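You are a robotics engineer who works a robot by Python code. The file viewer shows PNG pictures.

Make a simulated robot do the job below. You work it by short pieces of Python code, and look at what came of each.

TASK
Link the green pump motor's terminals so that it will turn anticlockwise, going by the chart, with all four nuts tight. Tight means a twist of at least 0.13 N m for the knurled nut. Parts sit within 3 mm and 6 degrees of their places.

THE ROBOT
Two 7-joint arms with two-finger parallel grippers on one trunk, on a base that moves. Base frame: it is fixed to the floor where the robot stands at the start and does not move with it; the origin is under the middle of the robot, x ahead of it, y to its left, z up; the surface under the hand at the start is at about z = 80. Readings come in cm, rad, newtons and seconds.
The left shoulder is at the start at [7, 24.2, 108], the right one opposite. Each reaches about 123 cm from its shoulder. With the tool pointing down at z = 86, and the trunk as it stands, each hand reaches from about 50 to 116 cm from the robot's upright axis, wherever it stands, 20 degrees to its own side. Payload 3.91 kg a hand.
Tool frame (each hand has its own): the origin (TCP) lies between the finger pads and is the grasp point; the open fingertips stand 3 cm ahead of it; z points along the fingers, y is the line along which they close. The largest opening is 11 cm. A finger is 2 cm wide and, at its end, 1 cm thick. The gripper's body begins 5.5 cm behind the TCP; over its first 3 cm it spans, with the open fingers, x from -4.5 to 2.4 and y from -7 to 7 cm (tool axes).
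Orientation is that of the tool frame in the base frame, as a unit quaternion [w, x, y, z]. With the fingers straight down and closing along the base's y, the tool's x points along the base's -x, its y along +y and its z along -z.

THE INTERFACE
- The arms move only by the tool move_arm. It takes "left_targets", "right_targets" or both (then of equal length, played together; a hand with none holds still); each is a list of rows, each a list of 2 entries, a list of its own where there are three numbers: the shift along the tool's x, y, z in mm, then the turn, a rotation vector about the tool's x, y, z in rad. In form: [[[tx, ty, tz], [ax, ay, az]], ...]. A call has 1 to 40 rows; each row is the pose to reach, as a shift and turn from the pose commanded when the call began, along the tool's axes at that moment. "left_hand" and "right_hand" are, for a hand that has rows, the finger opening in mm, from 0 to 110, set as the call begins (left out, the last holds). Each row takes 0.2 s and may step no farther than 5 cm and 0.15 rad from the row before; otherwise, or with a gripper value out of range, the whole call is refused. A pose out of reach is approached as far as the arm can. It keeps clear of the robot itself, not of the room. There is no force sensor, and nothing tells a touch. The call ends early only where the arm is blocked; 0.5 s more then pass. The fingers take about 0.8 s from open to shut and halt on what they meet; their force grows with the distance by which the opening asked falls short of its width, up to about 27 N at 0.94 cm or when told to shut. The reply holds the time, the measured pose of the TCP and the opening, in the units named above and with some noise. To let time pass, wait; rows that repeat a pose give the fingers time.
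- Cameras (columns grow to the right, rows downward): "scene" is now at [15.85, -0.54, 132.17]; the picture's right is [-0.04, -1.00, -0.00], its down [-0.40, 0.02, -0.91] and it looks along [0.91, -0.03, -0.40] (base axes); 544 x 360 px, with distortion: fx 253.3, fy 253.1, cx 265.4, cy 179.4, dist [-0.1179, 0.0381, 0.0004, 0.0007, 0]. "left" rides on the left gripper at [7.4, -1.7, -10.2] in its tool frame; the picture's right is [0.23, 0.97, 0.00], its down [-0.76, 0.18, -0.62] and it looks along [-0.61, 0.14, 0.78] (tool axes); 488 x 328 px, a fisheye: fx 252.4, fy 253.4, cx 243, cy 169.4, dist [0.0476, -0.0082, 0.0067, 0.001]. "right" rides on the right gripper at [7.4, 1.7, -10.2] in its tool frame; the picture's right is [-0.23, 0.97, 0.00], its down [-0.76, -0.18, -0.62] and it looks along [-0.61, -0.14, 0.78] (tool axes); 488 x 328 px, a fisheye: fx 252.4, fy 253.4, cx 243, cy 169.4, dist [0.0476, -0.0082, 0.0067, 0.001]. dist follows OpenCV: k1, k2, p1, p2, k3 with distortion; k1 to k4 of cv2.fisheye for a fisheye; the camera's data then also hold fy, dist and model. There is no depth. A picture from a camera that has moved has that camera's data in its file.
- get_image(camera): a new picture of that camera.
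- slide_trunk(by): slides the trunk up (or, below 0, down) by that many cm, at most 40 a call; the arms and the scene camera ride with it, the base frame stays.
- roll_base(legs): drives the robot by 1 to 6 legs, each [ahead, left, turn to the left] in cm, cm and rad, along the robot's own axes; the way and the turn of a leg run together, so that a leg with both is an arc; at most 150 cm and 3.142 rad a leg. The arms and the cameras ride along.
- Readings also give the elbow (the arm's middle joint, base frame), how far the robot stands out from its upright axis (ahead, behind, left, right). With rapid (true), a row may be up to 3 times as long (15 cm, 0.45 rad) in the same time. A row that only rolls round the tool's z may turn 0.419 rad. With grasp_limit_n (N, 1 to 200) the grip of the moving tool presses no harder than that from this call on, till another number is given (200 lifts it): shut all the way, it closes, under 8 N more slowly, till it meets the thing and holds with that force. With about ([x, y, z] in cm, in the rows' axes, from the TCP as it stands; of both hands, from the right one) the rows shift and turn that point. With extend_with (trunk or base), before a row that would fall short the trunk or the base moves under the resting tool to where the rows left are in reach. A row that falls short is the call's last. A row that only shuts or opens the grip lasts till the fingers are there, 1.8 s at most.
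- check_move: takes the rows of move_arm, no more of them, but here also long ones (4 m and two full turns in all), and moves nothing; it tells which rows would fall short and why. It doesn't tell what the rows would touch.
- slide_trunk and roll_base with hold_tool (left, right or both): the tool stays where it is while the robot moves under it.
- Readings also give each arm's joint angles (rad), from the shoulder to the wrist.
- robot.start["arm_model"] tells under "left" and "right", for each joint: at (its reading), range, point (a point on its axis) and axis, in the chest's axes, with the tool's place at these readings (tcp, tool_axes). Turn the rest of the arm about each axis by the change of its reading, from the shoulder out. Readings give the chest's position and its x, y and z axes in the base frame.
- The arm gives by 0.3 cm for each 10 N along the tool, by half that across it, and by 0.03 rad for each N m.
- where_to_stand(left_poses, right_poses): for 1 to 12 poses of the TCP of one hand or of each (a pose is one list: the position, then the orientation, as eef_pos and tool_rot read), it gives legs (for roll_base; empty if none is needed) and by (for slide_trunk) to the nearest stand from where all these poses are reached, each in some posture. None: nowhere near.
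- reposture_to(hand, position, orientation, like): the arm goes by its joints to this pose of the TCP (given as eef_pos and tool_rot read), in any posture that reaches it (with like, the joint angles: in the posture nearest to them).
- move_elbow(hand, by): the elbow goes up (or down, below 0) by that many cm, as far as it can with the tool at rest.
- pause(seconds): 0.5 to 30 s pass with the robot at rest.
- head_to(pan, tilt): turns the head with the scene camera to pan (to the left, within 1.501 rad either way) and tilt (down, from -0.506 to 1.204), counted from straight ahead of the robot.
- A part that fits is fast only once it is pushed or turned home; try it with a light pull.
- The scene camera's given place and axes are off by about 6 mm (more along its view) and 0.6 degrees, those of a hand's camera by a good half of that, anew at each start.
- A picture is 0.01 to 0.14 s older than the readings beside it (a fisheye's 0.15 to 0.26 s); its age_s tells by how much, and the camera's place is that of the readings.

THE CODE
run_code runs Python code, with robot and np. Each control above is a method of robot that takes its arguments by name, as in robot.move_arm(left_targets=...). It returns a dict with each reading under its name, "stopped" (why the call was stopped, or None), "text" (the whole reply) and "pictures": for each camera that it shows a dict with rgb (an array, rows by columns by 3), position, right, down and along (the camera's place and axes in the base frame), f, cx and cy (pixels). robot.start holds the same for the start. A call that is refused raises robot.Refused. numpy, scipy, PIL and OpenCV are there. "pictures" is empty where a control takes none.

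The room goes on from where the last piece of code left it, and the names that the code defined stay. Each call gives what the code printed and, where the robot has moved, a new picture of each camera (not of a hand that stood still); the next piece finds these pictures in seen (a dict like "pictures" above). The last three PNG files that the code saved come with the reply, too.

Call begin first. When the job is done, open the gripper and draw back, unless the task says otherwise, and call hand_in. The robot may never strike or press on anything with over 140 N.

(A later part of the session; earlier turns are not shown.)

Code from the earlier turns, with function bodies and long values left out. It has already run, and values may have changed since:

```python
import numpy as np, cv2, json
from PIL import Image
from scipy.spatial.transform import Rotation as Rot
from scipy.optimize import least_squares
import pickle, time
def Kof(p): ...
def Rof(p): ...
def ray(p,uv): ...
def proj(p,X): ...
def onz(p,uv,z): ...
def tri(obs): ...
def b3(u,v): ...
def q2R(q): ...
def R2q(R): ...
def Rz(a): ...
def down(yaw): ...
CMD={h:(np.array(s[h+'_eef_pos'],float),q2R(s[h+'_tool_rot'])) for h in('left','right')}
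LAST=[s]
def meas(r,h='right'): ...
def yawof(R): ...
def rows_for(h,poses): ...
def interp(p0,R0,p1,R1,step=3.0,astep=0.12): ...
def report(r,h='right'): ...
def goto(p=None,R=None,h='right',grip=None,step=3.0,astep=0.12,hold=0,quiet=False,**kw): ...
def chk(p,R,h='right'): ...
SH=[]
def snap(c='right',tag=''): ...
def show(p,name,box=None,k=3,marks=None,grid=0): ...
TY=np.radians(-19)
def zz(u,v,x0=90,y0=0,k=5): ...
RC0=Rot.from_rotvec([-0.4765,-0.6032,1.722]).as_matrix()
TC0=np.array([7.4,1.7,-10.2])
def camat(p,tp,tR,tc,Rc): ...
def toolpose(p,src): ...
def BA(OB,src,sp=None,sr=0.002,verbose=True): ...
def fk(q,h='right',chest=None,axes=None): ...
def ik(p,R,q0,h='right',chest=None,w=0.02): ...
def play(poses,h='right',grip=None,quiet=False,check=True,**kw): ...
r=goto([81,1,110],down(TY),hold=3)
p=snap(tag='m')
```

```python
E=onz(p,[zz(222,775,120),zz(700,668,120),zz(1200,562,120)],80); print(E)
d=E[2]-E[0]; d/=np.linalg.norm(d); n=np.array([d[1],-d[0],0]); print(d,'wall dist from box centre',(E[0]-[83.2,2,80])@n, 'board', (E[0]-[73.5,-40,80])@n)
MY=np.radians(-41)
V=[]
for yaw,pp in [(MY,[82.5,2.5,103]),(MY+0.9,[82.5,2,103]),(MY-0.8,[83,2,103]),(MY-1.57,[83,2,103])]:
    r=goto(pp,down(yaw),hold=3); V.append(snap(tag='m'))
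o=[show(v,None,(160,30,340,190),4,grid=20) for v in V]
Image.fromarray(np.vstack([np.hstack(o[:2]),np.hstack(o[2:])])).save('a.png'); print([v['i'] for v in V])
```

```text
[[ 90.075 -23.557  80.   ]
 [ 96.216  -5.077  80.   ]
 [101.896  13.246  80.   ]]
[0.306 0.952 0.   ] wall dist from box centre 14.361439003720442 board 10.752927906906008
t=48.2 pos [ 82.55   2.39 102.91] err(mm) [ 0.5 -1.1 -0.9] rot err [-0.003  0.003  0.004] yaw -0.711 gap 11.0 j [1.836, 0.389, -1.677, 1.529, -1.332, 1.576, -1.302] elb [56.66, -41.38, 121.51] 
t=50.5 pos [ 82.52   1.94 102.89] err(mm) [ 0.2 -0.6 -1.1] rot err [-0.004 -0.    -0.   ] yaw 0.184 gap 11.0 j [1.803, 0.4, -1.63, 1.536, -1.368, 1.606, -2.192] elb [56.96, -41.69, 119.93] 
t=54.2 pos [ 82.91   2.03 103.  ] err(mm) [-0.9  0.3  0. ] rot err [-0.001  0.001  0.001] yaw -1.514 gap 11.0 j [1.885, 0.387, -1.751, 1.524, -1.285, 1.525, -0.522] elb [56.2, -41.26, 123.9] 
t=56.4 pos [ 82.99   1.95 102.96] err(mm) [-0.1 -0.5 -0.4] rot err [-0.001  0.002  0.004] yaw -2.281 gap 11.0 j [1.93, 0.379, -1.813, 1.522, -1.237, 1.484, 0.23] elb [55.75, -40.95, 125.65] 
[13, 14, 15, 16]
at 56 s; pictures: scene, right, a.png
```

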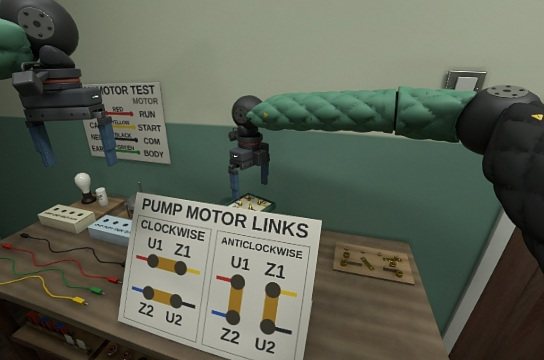

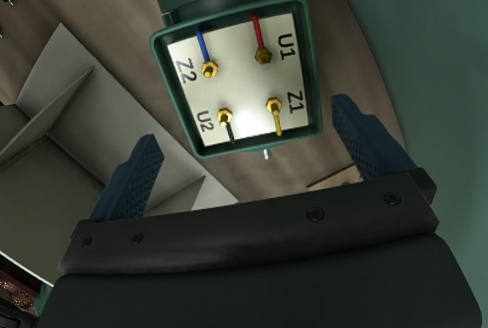

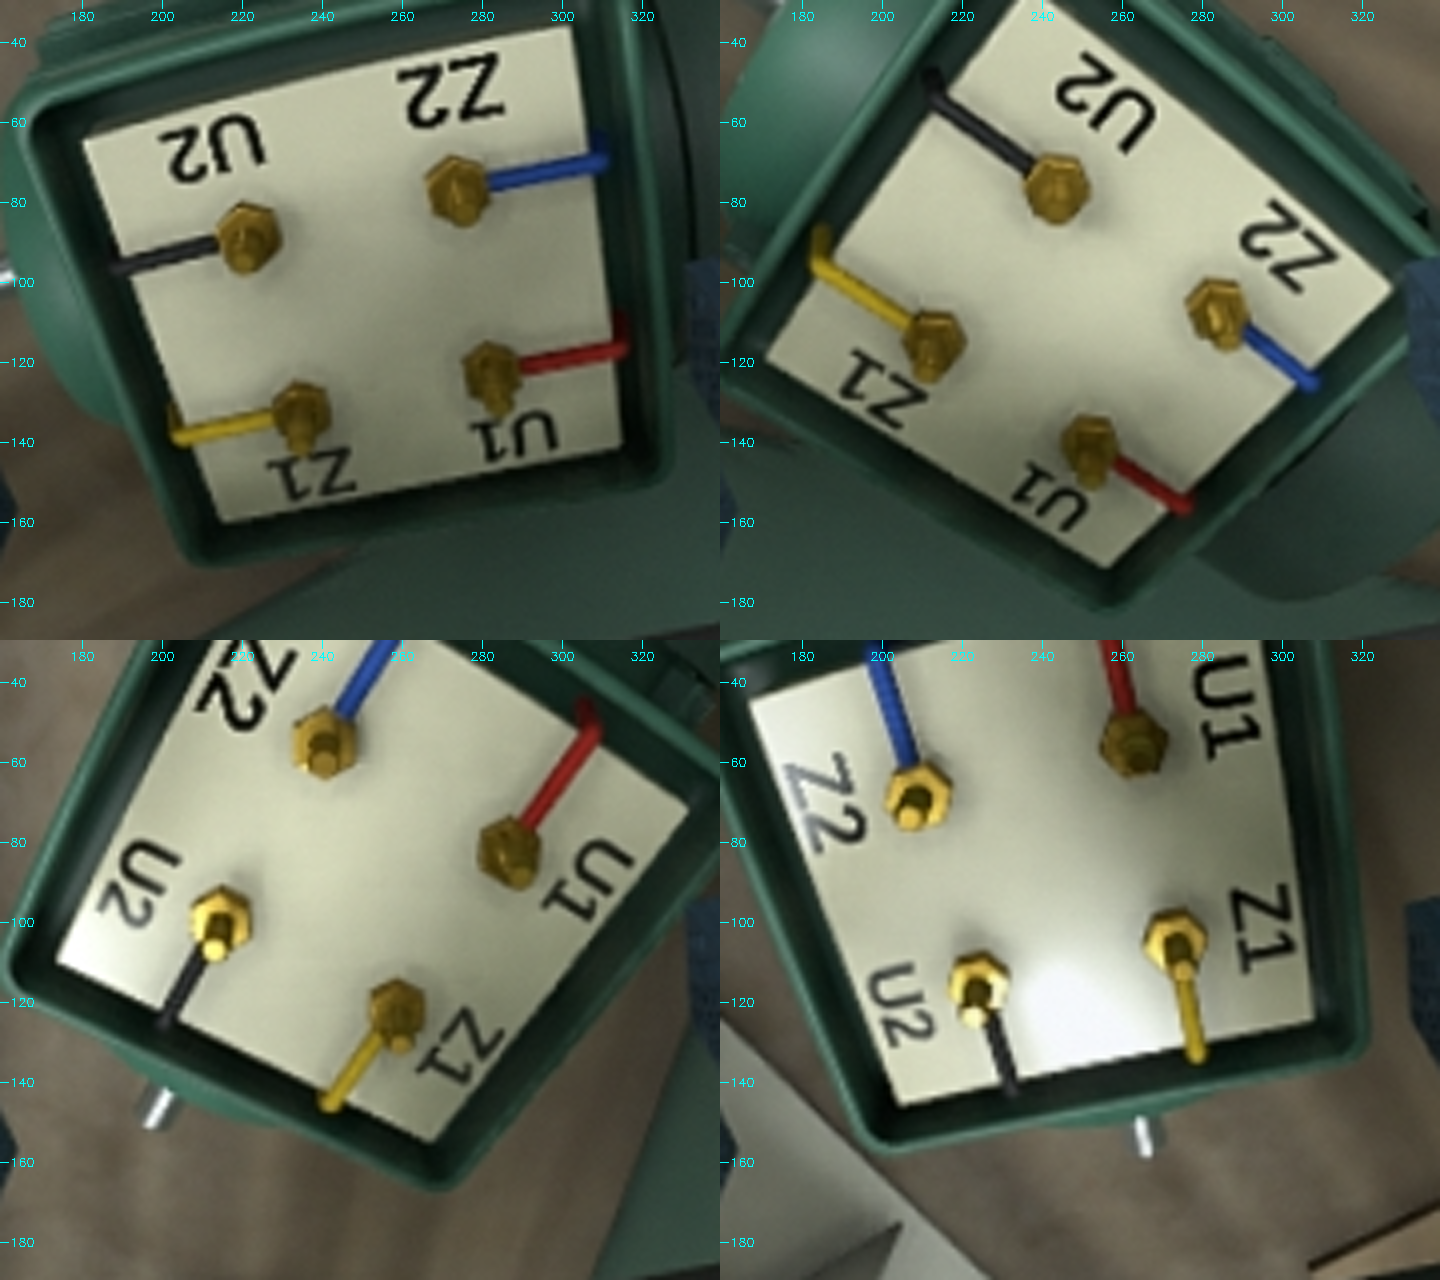

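```python
def tilt(R,ax,ay): return R@Rot.from_rotvec([ax,ay,0]).as_matrix()
for R,pp in [(down(MY-1.57),[83,2,108]),(tilt(down(MY-1.57),0.3,0),[83,2,105]),(tilt(down(MY-1.57),-0.3,0),[83,2,105]),(tilt(down(MY-1.57),0,-0.3),[83,2,104]),
             (tilt(down(MY),0,-0.3),[83,2,104]),(tilt(down(MY),0,0.25),[82,3,105]),(down(MY),[86,5,103]),(down(MY),[81,-1,103])]:
    print('tool z',R[:,2],'cam',pp+R@TC0)
    r=goto(pp,R,hold=3); V.append(snap(tag='m'))
o=[show(v,None,(140,10,360,190),2,grid=0) for v in V[4:]]
Image.fromarray(np.vstack([np.hstack(o[:4]),np.hstack(o[4:])])).save('a.png'); print([v['i'] for v in V])
```

```text
tool z [ 0.  0. -1.] cam [ 89.134   6.474 118.2  ]
t=57.7 pos [ 83.18   1.82 108.09] err(mm) [ 1.8 -1.8  0.9] rot err [-0.001  0.002  0.004] yaw -2.281 gap 11.0 j [1.967, 0.372, -1.78, 1.487, -1.204, 1.541, 0.211] elb [54.88, -40.75, 127.79] 
tool z [-0.223  0.194 -0.955] cam [ 91.353   4.548 114.242]
t=59.0 pos [ 82.97   1.86 105.11] err(mm) [-0.3 -1.4  1.1] rot err [-0.002 -0.004  0.003] yaw -2.282 gap 11.0 j [1.852, 0.407, -1.702, 1.428, -1.028, 1.539, 0.143] elb [56.27, -42.24, 122.17] 
tool z [ 0.223 -0.194 -0.955] cam [ 86.8     8.5   115.247]
t=60.9 pos [ 83.04   2.04 105.01] err(mm) [0.4 0.4 0.1] rot err [ 0.002 -0.001  0.004] yaw -2.282 gap 11.0 j [2.03, 0.335, -1.897, 1.592, -1.429, 1.494, 0.328] elb [54.16, -38.63, 130.42] 
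tool z [-0.194 -0.223 -0.955] cam [ 90.893   8.501 111.558]
t=62.5 pos [ 82.94   1.92 104.14] err(mm) [-0.6 -0.8  1.4] rot err [0.001 0.003 0.001] yaw -2.284 gap 11.0 j [1.944, 0.267, -1.861, 1.367, -1.133, 1.761, 0.175] elb [56.79, -34.94, 126.71] 
tool z [ 0.223 -0.194 -0.955] cam [ 76.505   9.899 111.558]
t=65.9 pos [ 82.97   1.94 104.11] err(mm) [-0.3 -0.6  1.1] rot err [-0.003  0.003  0.002] yaw -0.713 gap 11.0 j [1.941, 0.353, -1.799, 1.597, -1.513, 1.571, -1.225] elb [55.74, -39.45, 126.75] 
tool z [-0.187  0.162 -0.969] cam [ 79.609   7.331 116.714]
t=68.0 pos [ 82.05   2.84 104.98] err(mm) [ 0.5 -1.6 -0.2] rot err [0.002 0.002 0.003] yaw -0.712 gap 11.0 j [1.796, 0.405, -1.607, 1.463, -1.131, 1.583, -1.358] elb [56.84, -42.49, 119.97] 
tool z [ 0.  0. -1.] cam [ 81.53   11.138 113.2  ]
t=69.4 pos [ 85.93   4.94 103.21] err(mm) [-0.7 -0.6  2.1] rot err [0.001 0.002 0.002] yaw -0.713 gap 11.0 j [1.85, 0.314, -1.712, 1.401, -1.304, 1.557, -1.361] elb [57.53, -37.48, 121.92] 
tool z [ 0.  0. -1.] cam [ 76.53    5.138 113.2  ]
t=70.8 pos [ 81.28  -1.04 103.08] err(mm) [ 2.8 -0.4  0.8] rot err [0.001 0.002 0.001] yaw -0.715 gap 11.0 j [1.866, 0.457, -1.707, 1.597, -1.312, 1.553, -1.306] elb [55.24, -44.99, 122.46] 
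[13, 14, 15, 16, 17, 18, 19, 20, 21, 22, 23, 24]
at 71 s; pictures: scene, right, a.png
```

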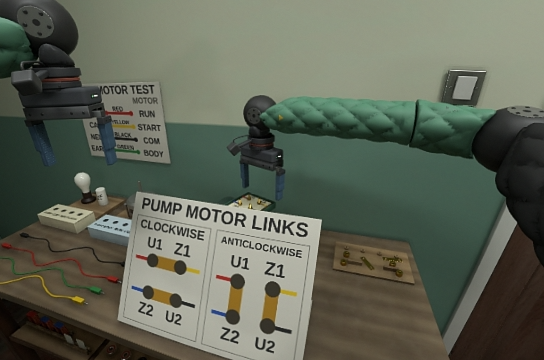

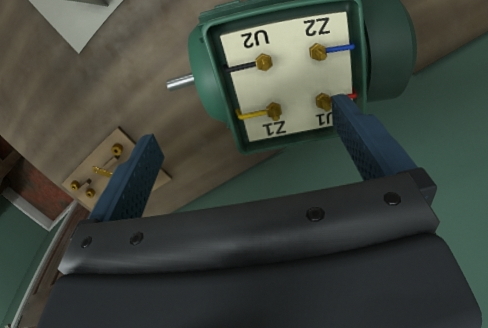

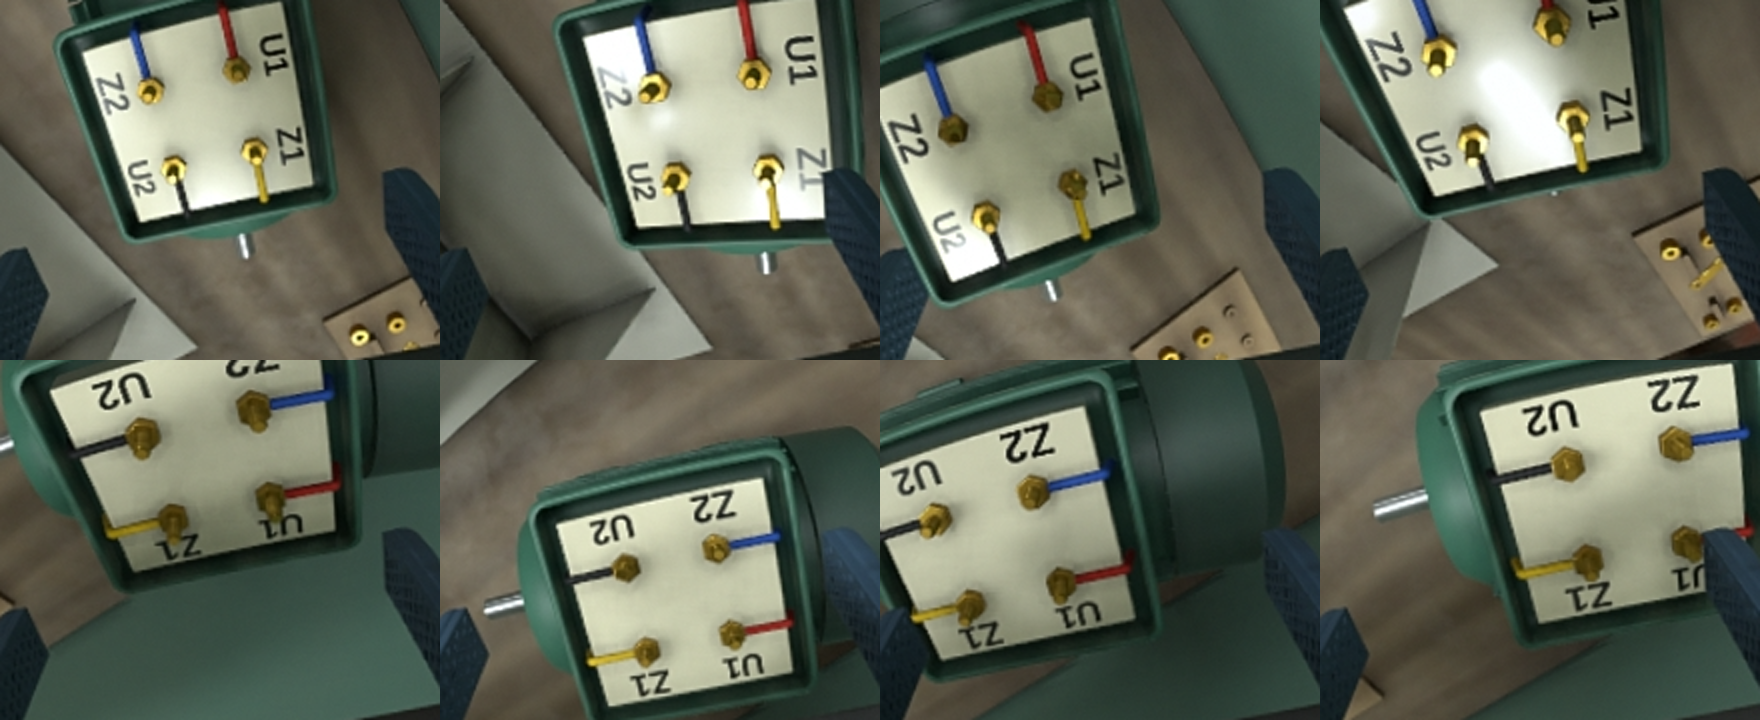

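```python
from scipy.ndimage import map_coordinates, gaussian_filter
def m4(i,u,v): return zz(u-720*(i%2),v-640*(i//2),160,30,4)
CO={'cU2':[(0,82,141),(2,55,961),(3,900,1106)],'cZ2':[(0,571,26),(1,1394,289),(3,747,702)],'cU1':[(0,623,447),(1,1107,569),(2,690,806)],'cZ1':[(0,221,523),(1,765,359),(2,430,1142),(3,1315,1019)]}
def cv(p): return camat(p,p['cp'],p['cR'],TC,RC)
TC,RC=TC0.copy(),RC0.copy()
CP={}
for n,l in CO.items():
    CP[n],e=tri([(cv(V[i]),m4(i,u,v)) for i,u,v in l]); print(n,CP[n],e)
C=np.mean(list(CP.values()),0); ex=CP['cU1']+CP['cZ1']-CP['cU2']-CP['cZ2']; ey=CP['cU1']+CP['cZ2']-CP['cU2']-CP['cZ1']
PL=np.r_[C,np.arctan2(ex[1],ex[0]),np.linalg.norm(ex)/4,np.linalg.norm(ey)/4]; print(PL)
def plate_pts(PL,S):  # S rows: (sx,sy) in -1..1
    return PL[:3]+(np.c_[S[:,0]*PL[4],S[:,1]*PL[5],np.zeros(len(S))])@Rz(PL[3]).T
tt=np.linspace(-.93,.93,32); tw=tt[(np.abs(np.abs(tt)-0.41)>0.14)]
SS=np.vstack([np.c_[np.ones(32),tt],np.c_[-np.ones(32),tt],np.c_[tw,np.ones(len(tw))],np.c_[tw,-np.ones(len(tw))]])
SN=np.vstack([np.tile([1,0],(32,1)),np.tile([-1,0],(32,1)),np.tile([0,1],(len(tw),1)),np.tile([0,-1],(len(tw),1))])
ST=SN[:,::-1].astype(float)
def plate_edges(p,q,PL,rng=3.0):
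    g=p['rgb'][...,0].astype(float)
    uv=proj(q,plate_pts(PL,SS)); t=proj(q,plate_pts(PL,SS+ST*.01))-uv; t/=np.linalg.norm(t,axis=1)[:,None]
    n=np.c_[t[:,1],-t[:,0]]; o=proj(q,plate_pts(PL,SS+SN*.01))-uv; n*=np.sign((n*o).sum(1))[:,None]
    ds=np.arange(-rng-2,rng+2.01,.1); out=[]
    for k in range(len(SS)):
        if not(7<uv[k,0]<480 and 7<uv[k,1]<320): continue
        pr=np.mean([map_coordinates(g,((uv[k]+w*t[k])[None]+ds[:,None]*n[k])[:,::-1].T,order=1) for w in(-.7,0,.7)],0)
        dv=pr[:-20]-pr[20:]; j=np.argmax(dv[10:-10])+20
        hi_,lo_=pr[j-20:j-15].mean(),pr[j+15:j+20].mean()
        if hi_-lo_<45 or hi_>245 or lo_>75 or hi_<85: continue
        c=p['rgb'][int(round(uv[k,1]+(ds[j]+2.5)*n[k,1])),int(round(uv[k,0]+(ds[j]+2.5)*n[k,0]))].astype(int)
        if c[2]>c[1]+4: continue
        fr=np.clip((pr[j-15:j+16]-lo_)/(hi_-lo_),-.2,1.2); d=ds[j-15]+np.trapezoid(fr,dx=.1)
        out.append((k,*(uv[k]+d*n[k]),*n[k]))
    return np.array(out).reshape(-1,5)
def plate_BA(views,PL,TC,RC,src='cmd',sp=0.05,sr=0.002,it=3):
    x=np.r_[PL,TC-TC0,Rot.from_matrix(RC@RC0.T).as_rotvec(),np.zeros(6*len(views))]
    def cams(x):
        tc=TC0+x[6:9]; Rc=Rot.from_rotvec(x[9:12]).as_matrix()@RC0; D=x[12:].reshape(-1,6); qs=[]
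        for k,p in enumerate(views):
            tp,tR=toolpose(p,src); qs.append(camat(p,tp+D[k,:3],Rot.from_rotvec(D[k,3:]).as_matrix()@tR,tc,Rc))
        return qs,tc,Rc,D
    for i in range(it):
        Es=[plate_edges(p,q,x[:6],4 if i==0 else 1.5) for p,q in zip(views,cams(x)[0])]
        def f(x,full=False):
            qs,tc,Rc,D=cams(x); X=plate_pts(x[:6],SS)
            res=np.concatenate([((proj(q,X[E[:,0].astype(int)])-E[:,1:3])*E[:,3:]).sum(1) for q,E in zip(qs,Es)])
            if full: return res
            r_=res/0.25; r_=np.sign(r_)*np.sqrt(np.log1p(r_**2))
            return np.r_[r_,x[6:9]/.4,x[9:12]/.007,(D/np.array([sp]*3+[sr]*3)).ravel()]
        o=least_squares(f,x,x_scale='jac'); x=o.x
    res=f(x,True); qs,tc,Rc,D=cams(x); sd=np.sqrt(np.diag(np.linalg.inv(o.jac.T@o.jac)))
    print(src,'n',[len(E) for E in Es],'mad',np.median(np.abs(res)).round(3),'cost',round(o.cost,1)); print('PL',x[:6],'tc',tc,'rot',x[9:12]); print('sd',sd[:12]); print('D rms',D.std(0))
    return x[:6],tc,Rc,D,qs
VV=[SH[12]]+V
t0=time.time()
for src in('tcp','cam','cmd'):
    o=plate_BA(VV,PL,TC,RC,src)
print(o[3]*[10,10,10,1000,1000,1000],time.time()-t0)
```

```text
cU2 [77.068  1.933 94.383] [array([ 0.9, -0.8]), array([-0.1, -0.2]), array([0.8, 1. ])]
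cZ2 [83.104  8.983 94.375] [array([ 1. , -0.6]), array([ 0.7, -0.2]), array([1.6, 0.9])]
cU1 [90.228  2.944 94.294] [array([ 0.6, -0.5]), array([ 0.5, -0.6]), array([0.6, 1.5])]
cZ1 [84.169 -4.202 94.21 ] [array([ 1.2, -0.4]), array([ 1.1, -1.4]), array([0.4, 0.6]), array([1.1, 1.4])]
[83.642  2.415 94.316 -0.708  4.681  4.663]
tcp n [107, 102, 107, 99, 105, 89, 81, 90, 75, 80, 108, 107, 95] mad 0.053 cost 106.2
PL [83.673  2.4   94.907 -0.695  4.572  4.572] tc [  7.279   1.79  -10.366] rot [-0.001 -0.002 -0.005]
sd [0.02  0.02  0.102 0.004 0.025 0.025 0.049 0.042 0.097 0.001 0.001 0.004]
D rms [0.048 0.056 0.056 0.001 0.001 0.001]
cam n [107, 102, 107, 99, 105, 89, 80, 90, 75, 80, 108, 107, 95] mad 0.053 cost 117.6
PL [83.674  2.352 94.836 -0.7    4.635  4.636] tc [  7.364   1.823 -10.603] rot [ 0.001 -0.002 -0.001]
sd [0.02  0.02  0.102 0.004 0.025 0.025 0.049 0.043 0.097 0.001 0.001 0.004]
D rms [0.081 0.062 0.046 0.001 0.001 0.001]
cmd n [107, 102, 108, 99, 105, 89, 80, 90, 75, 81, 108, 107, 95] mad 0.055 cost 119.4
PL [83.646  2.443 94.929 -0.705  4.588  4.587] tc [  7.245   1.858 -10.499] rot [ 0.001 -0.002  0.003]
sd [0.02  0.02  0.102 0.004 0.025 0.025 0.049 0.042 0.097 0.001 0.001 0.004]
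D rms [0.075 0.034 0.059 0.001 0.001 0.002]
[[ 0.163 -0.095  0.558  1.119 -0.951 -3.907]
 [-0.541  0.386 -0.27  -0.754  0.563  2.849]
 [ 0.28   0.01  -1.565 -1.549  0.201 -1.438]
 [-0.918  0.645  0.173  0.428  0.763 -2.825]
 [-0.521  0.198 -0.04  -0.822  0.974  0.315]
 [ 0.947  0.104 -0.068 -0.706 -1.589  0.449]
 [ 0.843 -0.553  0.64  -0.679 -1.467  1.621]
 [ 0.179 -0.44  -0.129 -0.255 -0.148 -0.362]
 [-0.888 -0.248  0.798 -0.387  1.507 -0.111]
 [-0.558  0.156 -0.102 -0.982  1.212  1.831]
 [-0.186 -0.26  -0.118  0.44   0.833  0.406]
 [-0.481 -0.278  0.579  0.29   1.325  0.001]
 [ 1.682  0.375 -0.456  0.559 -1.133  0.246]] 15.282291173934937
at 71 s; pictures: none, as the robot has not moved
```

```python
PL,TC,RC,D,QS=o
def stud(n,z=0,PLx=None):
    P=PL if PLx is None else PLx
    sx,sy={'U2':(-2,-2),'Z2':(-2,2),'U1':(2,2),'Z1':(2,-2)}[n]
    return P[:3]+Rz(P[3])@np.array([sx,sy,z])
def circ(c,r,n=24,R=None):
    a=np.linspace(0,2*np.pi,n,endpoint=False); X=np.c_[r*np.cos(a),r*np.sin(a),0*a]
    return np.array(c)+(X if R is None else X@R.T)
def crop(p,c,half,k,marks=None,cols=None,gain=1.0):
    x0,y0=int(round(c[0]))-half,int(round(c[1]))-half
    im=cv2.copyMakeBorder(p['rgb'],100,100,100,100,cv2.BORDER_CONSTANT)[y0+100:y0+100+2*half,x0+100:x0+100+2*half]
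    o=cv2.resize(np.ascontiguousarray(im),None,fx=k,fy=k,interpolation=cv2.INTER_CUBIC)
    o=np.clip(o*gain,0,255).astype(np.uint8)
    for j,m in enumerate(marks or []):
        for u,v in np.atleast_2d(m):
            cv2.circle(o,(int(round((u-x0+.5)*k-.5)),int(round((v-y0+.5)*k-.5))),1,[(255,0,255),(0,255,255),(255,0,0),(0,0,255),(0,255,0)][j%5],-1)
    return o
rows=[]
for k in (3,4,6,8,9):
    q=QS[k]
    rows.append(np.vstack([crop(q,proj(q,stud(n,.9)),14,12,[proj(q,[stud(n,z) for z in (0,.5,1,1.5,2)]),proj(q,circ(stud(n,1.7),.25,12))]) for n in('U2','Z2','U1','Z1')]))
Image.fromarray(np.hstack(rows)).save('a.png')
```

```text
at 71 s; pictures: a.png
```

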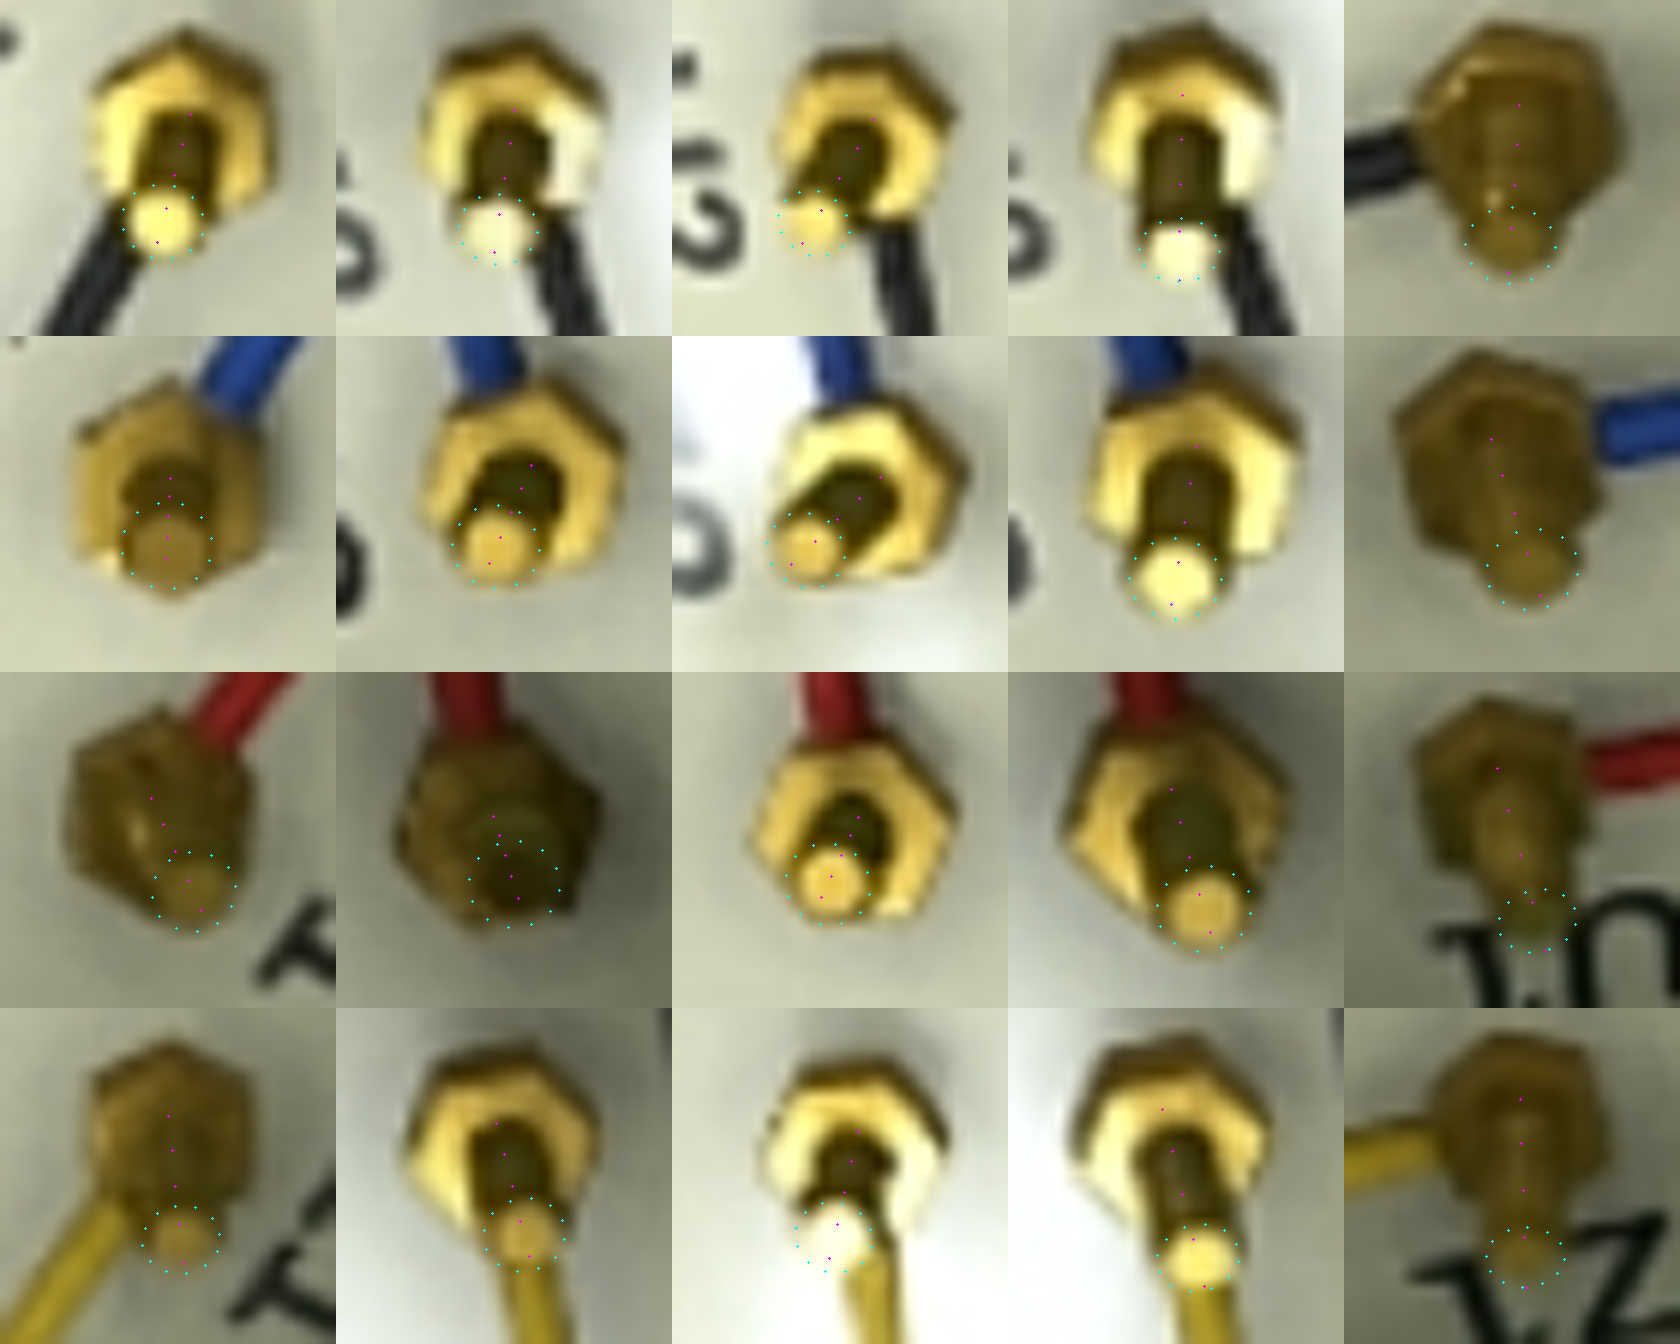

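```python
F=[]
for g in (40,20,0):
    r=goto([82,1.5,103],down(MY),grip=g,hold=8); F.append(snap(tag='f'))
def tproj(X,p=None):
    p=p or SH[0]
    return proj(camat(p,np.zeros(3),np.eye(3),TC,RC),X)
o=[]
for f_ in F:
    g=f_['gap']/2
    m=[tproj([[x,s_*(g+w),3] for x in(-1,1) for s_ in(-1,1) for w in(0,1)]),tproj([[1,s_*g,z] for s_ in(-1,1) for z in(0,1,2)])]
    o.append(crop(f_,(243,135),60,5,m,gain=1.5))
Image.fromarray(np.hstack(o)).save('a.png')
o=[]
for k in (1,4,8,9):
    q=QS[k]; m=[]
    for hh,zz_ in((5.5,0.),(5.5,1.0)):
        S=np.array([[a,b] for a in np.linspace(-1,1,15) for b in(-1,1)]); S=np.vstack([S,S[:,::-1]])
        m.append(proj(q,plate_pts(np.r_[PL[:2],PL[2]+zz_,PL[3],hh,hh],S)))
    o.append(crop(q,(243,95),100,4,m,gain=1.5))
Image.fromarray(np.vstack([np.hstack(o[:2]),np.hstack(o[2:])])).save('b.png')
```

```text
t=72.8 pos [ 82.23   1.57 102.87] err(mm) [ 2.3  0.7 -1.3] rot err [-0.001 -0.002  0.001] yaw -0.715 gap 4.04 j [1.859, 0.407, -1.703, 1.552, -1.318, 1.555, -1.3] elb [56.25, -42.31, 122.54] 
t=75.2 pos [ 82.25   1.57 102.91] err(mm) [ 2.5  0.7 -0.9] rot err [-0.003 -0.001  0.001] yaw -0.715 gap 2.02 j [1.859, 0.407, -1.703, 1.55, -1.318, 1.557, -1.302] elb [56.55, -42.18, 122.49] 
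t=77.4 pos [ 82.27   1.58 102.86] err(mm) [ 2.7  0.8 -1.4] rot err [-0.003 -0.001  0.001] yaw -0.715 gap 0.03 j [1.859, 0.407, -1.703, 1.55, -1.318, 1.557, -1.302] elb [56.21, -42.29, 122.27]
at 77 s; pictures: scene, right, a.png, b.png
```

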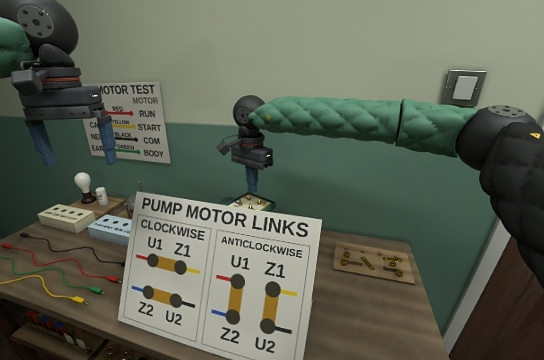

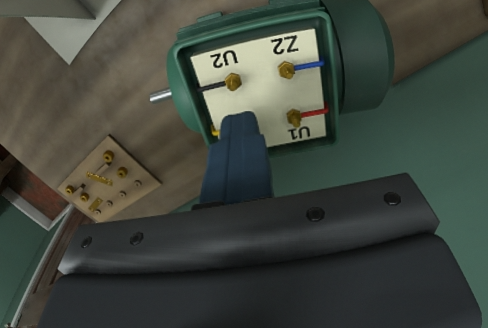

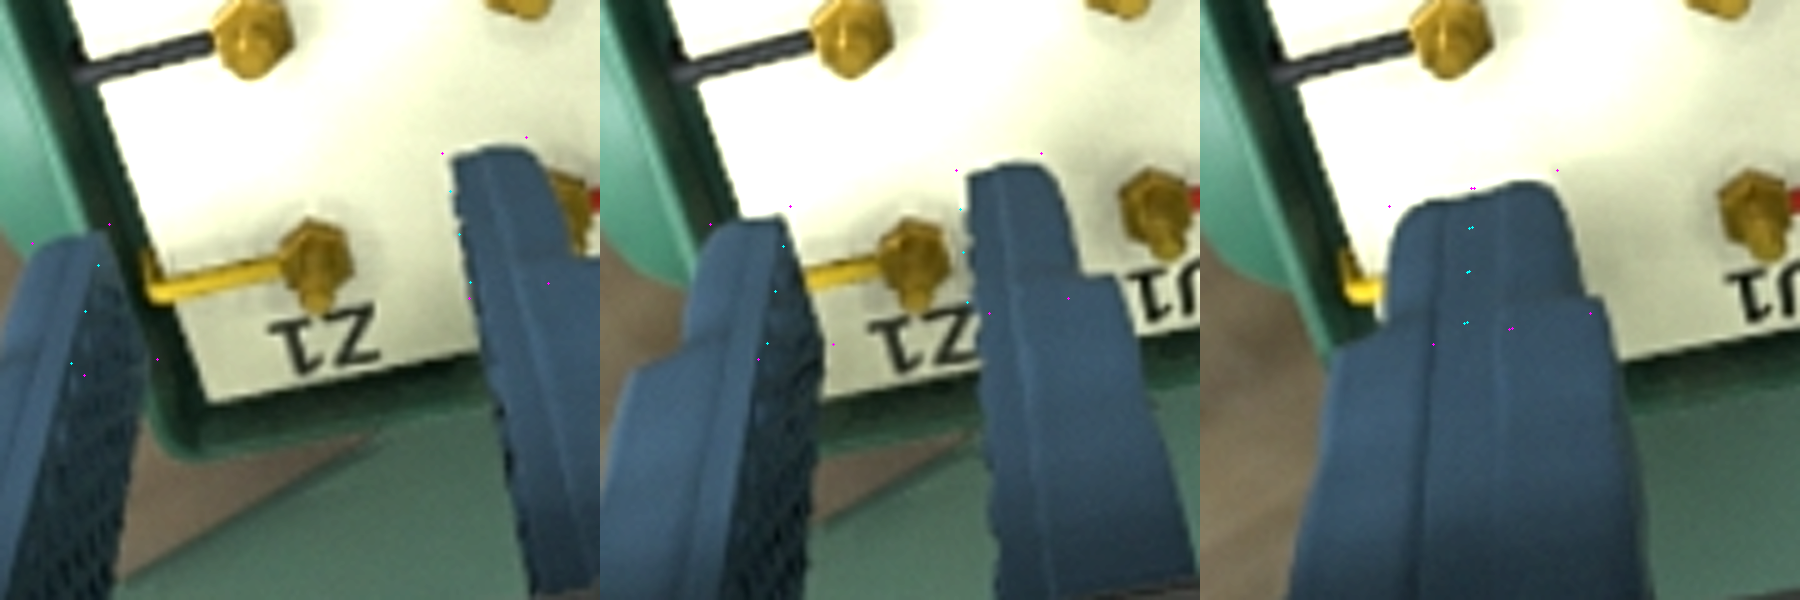

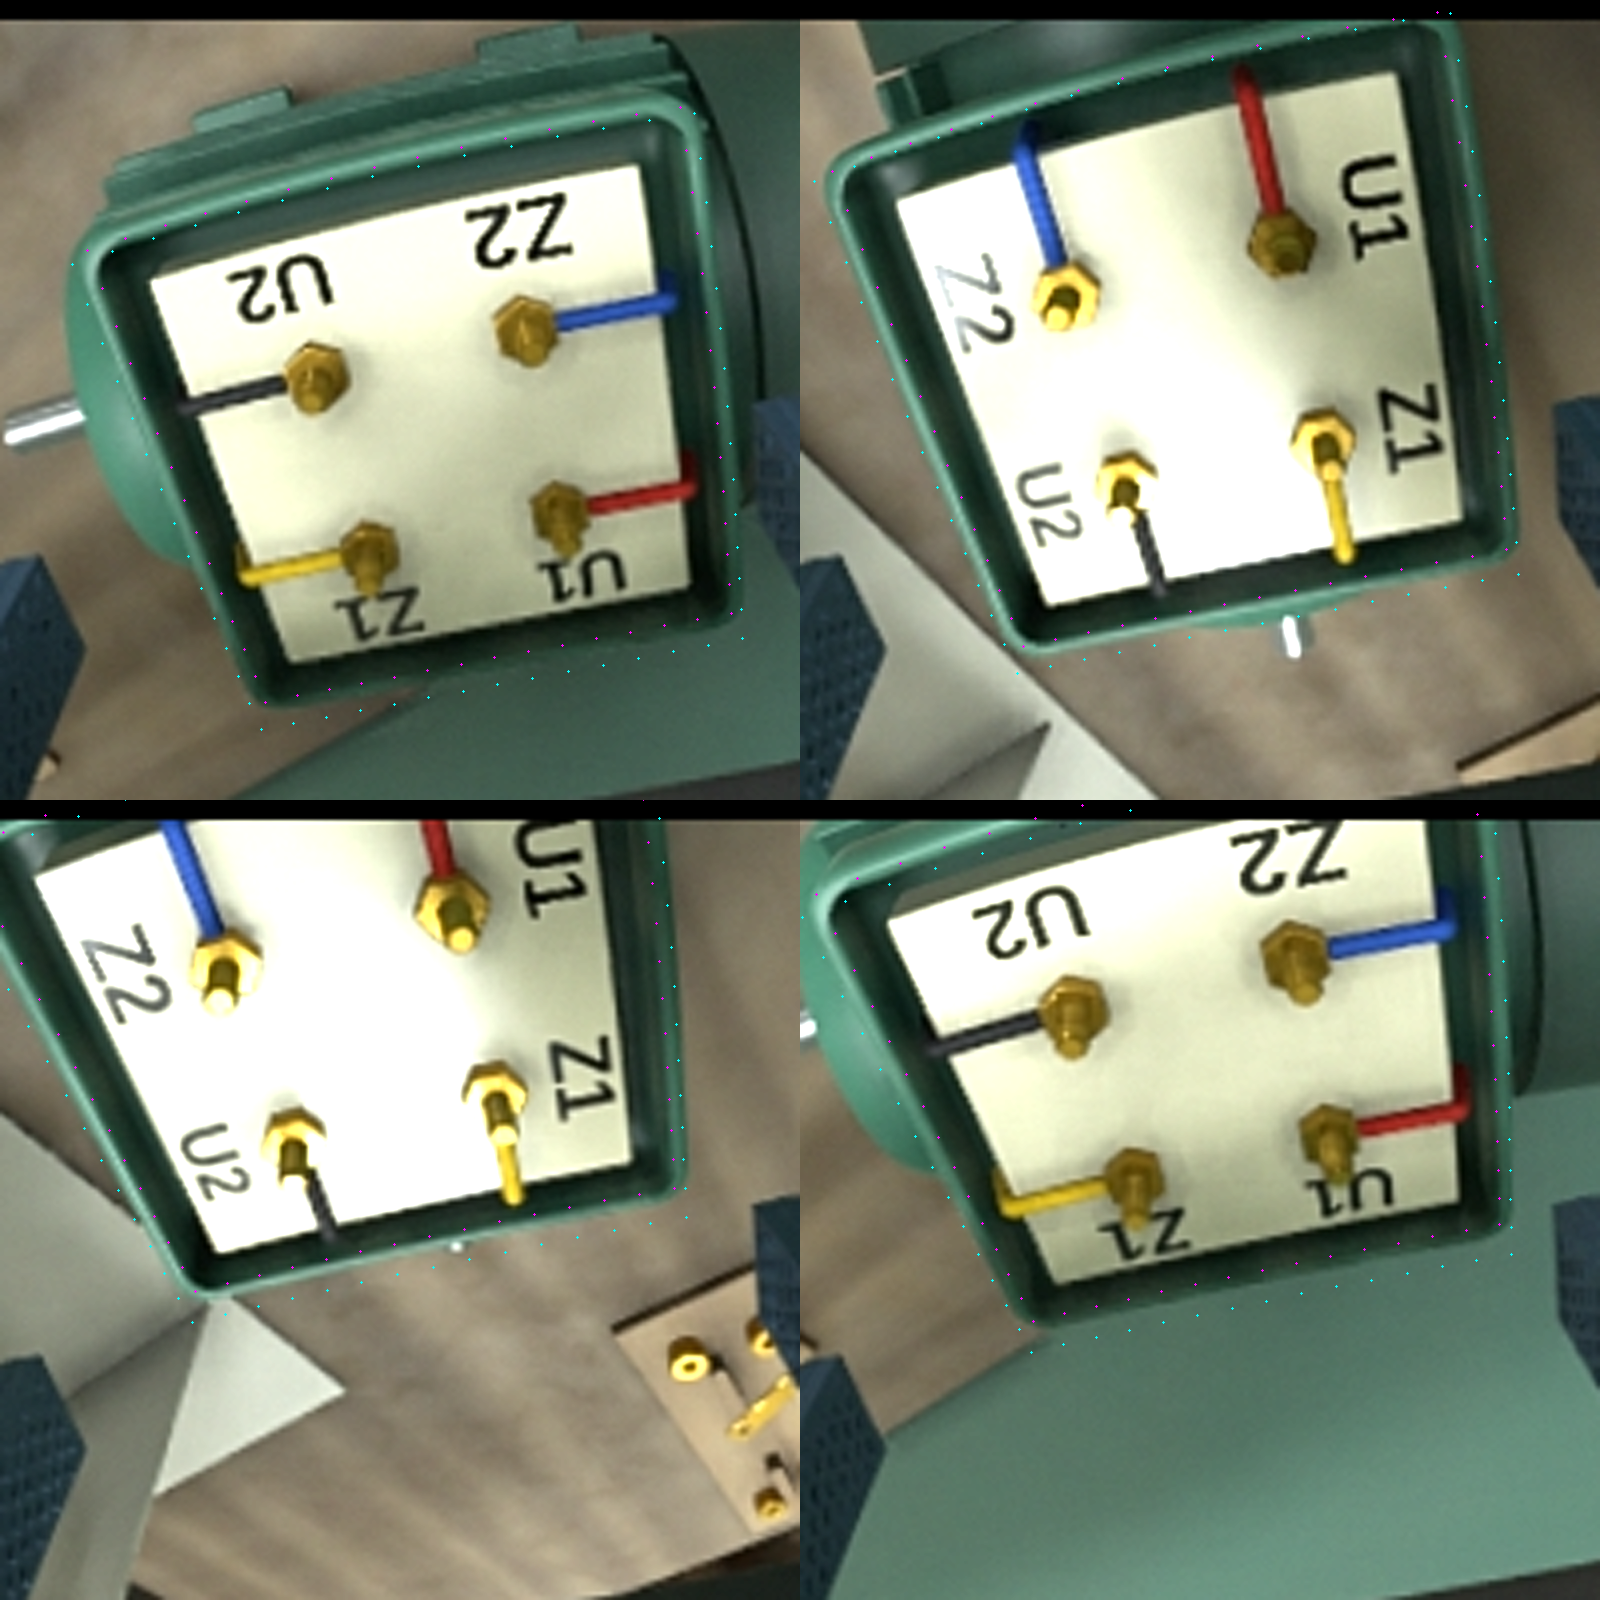

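```python
def tray(uv,p=None):
    q=camat(p or SH[0],np.zeros(3),np.eye(3),TC,RC); return q,ray(q,uv)
def cz(u,v,c=(243,135),half=60,k=5): return np.array([(u+.5)/k-.5+c[0]-half,(v+.5)/k-.5+c[1]-half])
q0=camat(SH[0],np.zeros(3),np.eye(3),TC,RC)
for sgn,obs in((1,[(11.0,zz(1207,482)),(4.04,cz(452,158)),(2.02,cz(367,175))]),(-1,[(11.0,zz(316,669)),(4.04,cz(102,231)),(2.02,cz(180,216))])):
    print(sgn,tri([(camat(SH[0],np.array([0,-sgn*g/2,0]),np.eye(3),TC,RC),uv) for g,uv in obs]))
goto([82,1.5,111],down(MY),grip=40)
goto([73,-29,111],down(0.0))
B=[]
for pp,yaw in [([72.4,-31.6,90],0.22),([72.4,-31.6,87],0.22),([75.4,-31,87],0.22),([72.4,-34.6,87],0.22),([72,-39,87],0.22),([72,-39,87],-1.36),([71,-33,87],-1.36),([73,-26,87],-1.36),([74,-26,87],-0.3)]:
    r=goto(pp,down(yaw),hold=3); B.append(snap(tag='b'))
print([b['i'] for b in B])
o=[show(v,None,(120,0,380,200),2,grid=0) for v in B]
Image.fromarray(np.vstack([np.hstack(o[:3]),np.hstack(o[3:6]),np.hstack(o[6:])])).save('a.png')
```

```text
1 (array([0.913, 0.109, 2.995]), [array([-0. , -0.1]), array([0. , 0.1]), array([0. , 0.1])])
-1 (array([ 0.845, -0.176,  3.159]), [array([0., 0.]), array([-0.1,  0.3]), array([ 0.1, -0.3])])
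t=78.5 pos [ 82.2    1.39 111.21] err(mm) [ 2.  -1.1  2.1] rot err [-0.006  0.     0.002] yaw -0.713 gap 3.98 j [1.925, 0.393, -1.658, 1.497, -1.257, 1.644, -1.326] elb [55.21, -41.63, 126.03] 
t=81.8 pos [ 72.96 -29.02 111.06] err(mm) [-0.4 -0.2  0.6] rot err [ 0.002  0.004 -0.002] yaw -0.002 gap 3.98 j [1.937, 0.942, -1.618, 1.841, -1.297, 1.747, -2.22] elb [39.65, -65.54, 120.75] 
t=84.3 pos [ 72.47 -31.57  90.09] err(mm) [0.7 0.3 0.9] rot err [-0.     0.002  0.   ] yaw 0.220 gap 3.98 j [1.71, 1.026, -1.723, 1.941, -1.52, 1.511, -2.452] elb [38.35, -68.75, 112.4] 
t=85.3 pos [ 72.49 -31.63  87.12] err(mm) [ 0.9 -0.3  1.2] rot err [-0.     0.002  0.   ] yaw 0.220 gap 3.98 j [1.672, 1.023, -1.733, 1.939, -1.553, 1.478, -2.45] elb [38.09, -68.67, 111.27] 
t=86.5 pos [ 75.44 -31.04  86.93] err(mm) [ 0.4 -0.4 -0.7] rot err [-0.     0.002  0.   ] yaw 0.220 gap 3.98 j [1.682, 0.977, -1.747, 1.868, -1.539, 1.47, -2.478] elb [40.31, -66.95, 111.41] 
t=88.5 pos [ 72.37 -34.6   87.14] err(mm) [-0.3  0.   1.4] rot err [-0.     0.002  0.   ] yaw 0.220 gap 3.98 j [1.682, 1.066, -1.742, 1.929, -1.55, 1.48, -2.505] elb [36.15, -69.71, 111.21] 
t=89.7 pos [ 71.99 -39.09  87.19] err(mm) [-0.1 -0.9  1.9] rot err [0.002 0.    0.   ] yaw 0.220 gap 3.98 j [1.672, 1.127, -1.74, 1.918, -1.56, 1.48, -2.574] elb [33.48, -71.1, 110.98] 
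t=93.2 pos [ 72.08 -39.03  86.9 ] err(mm) [ 0.8 -0.3 -1. ] rot err [ 0.004 -0.001  0.002] yaw -1.358 gap 3.98 j [1.637, 1.131, -1.707, 1.918, -1.574, 1.482, -0.998] elb [33.35, -71.71, 110.71] 
t=94.5 pos [ 70.98 -33.01  86.87] err(mm) [-0.2 -0.1 -1.3] rot err [0.003 0.    0.002] yaw -1.358 gap 3.98 j [1.621, 1.068, -1.691, 1.97, -1.583, 1.485, -0.883] elb [36.18, -69.84, 110.76] 
t=95.8 pos [ 72.97 -25.87  87.  ] err(mm) [-0.3  1.3  0. ] rot err [0.003 0.    0.002] yaw -1.358 gap 3.98 j [1.609, 0.941, -1.679, 1.937, -1.585, 1.482, -0.787] elb [41.68, -65.68, 110.74] 
t=98.3 pos [ 73.95 -25.87  86.97] err(mm) [-0.5  1.3 -0.3] rot err [-0.001  0.006  0.003] yaw -0.297 gap 3.98 j [1.628, 0.925, -1.693, 1.909, -1.569, 1.487, -1.862] elb [42.69, -65.19, 111.0] 
[28, 29, 30, 31, 32, 33, 34, 35, 36]
at 98 s; pictures: scene, right, a.png
```

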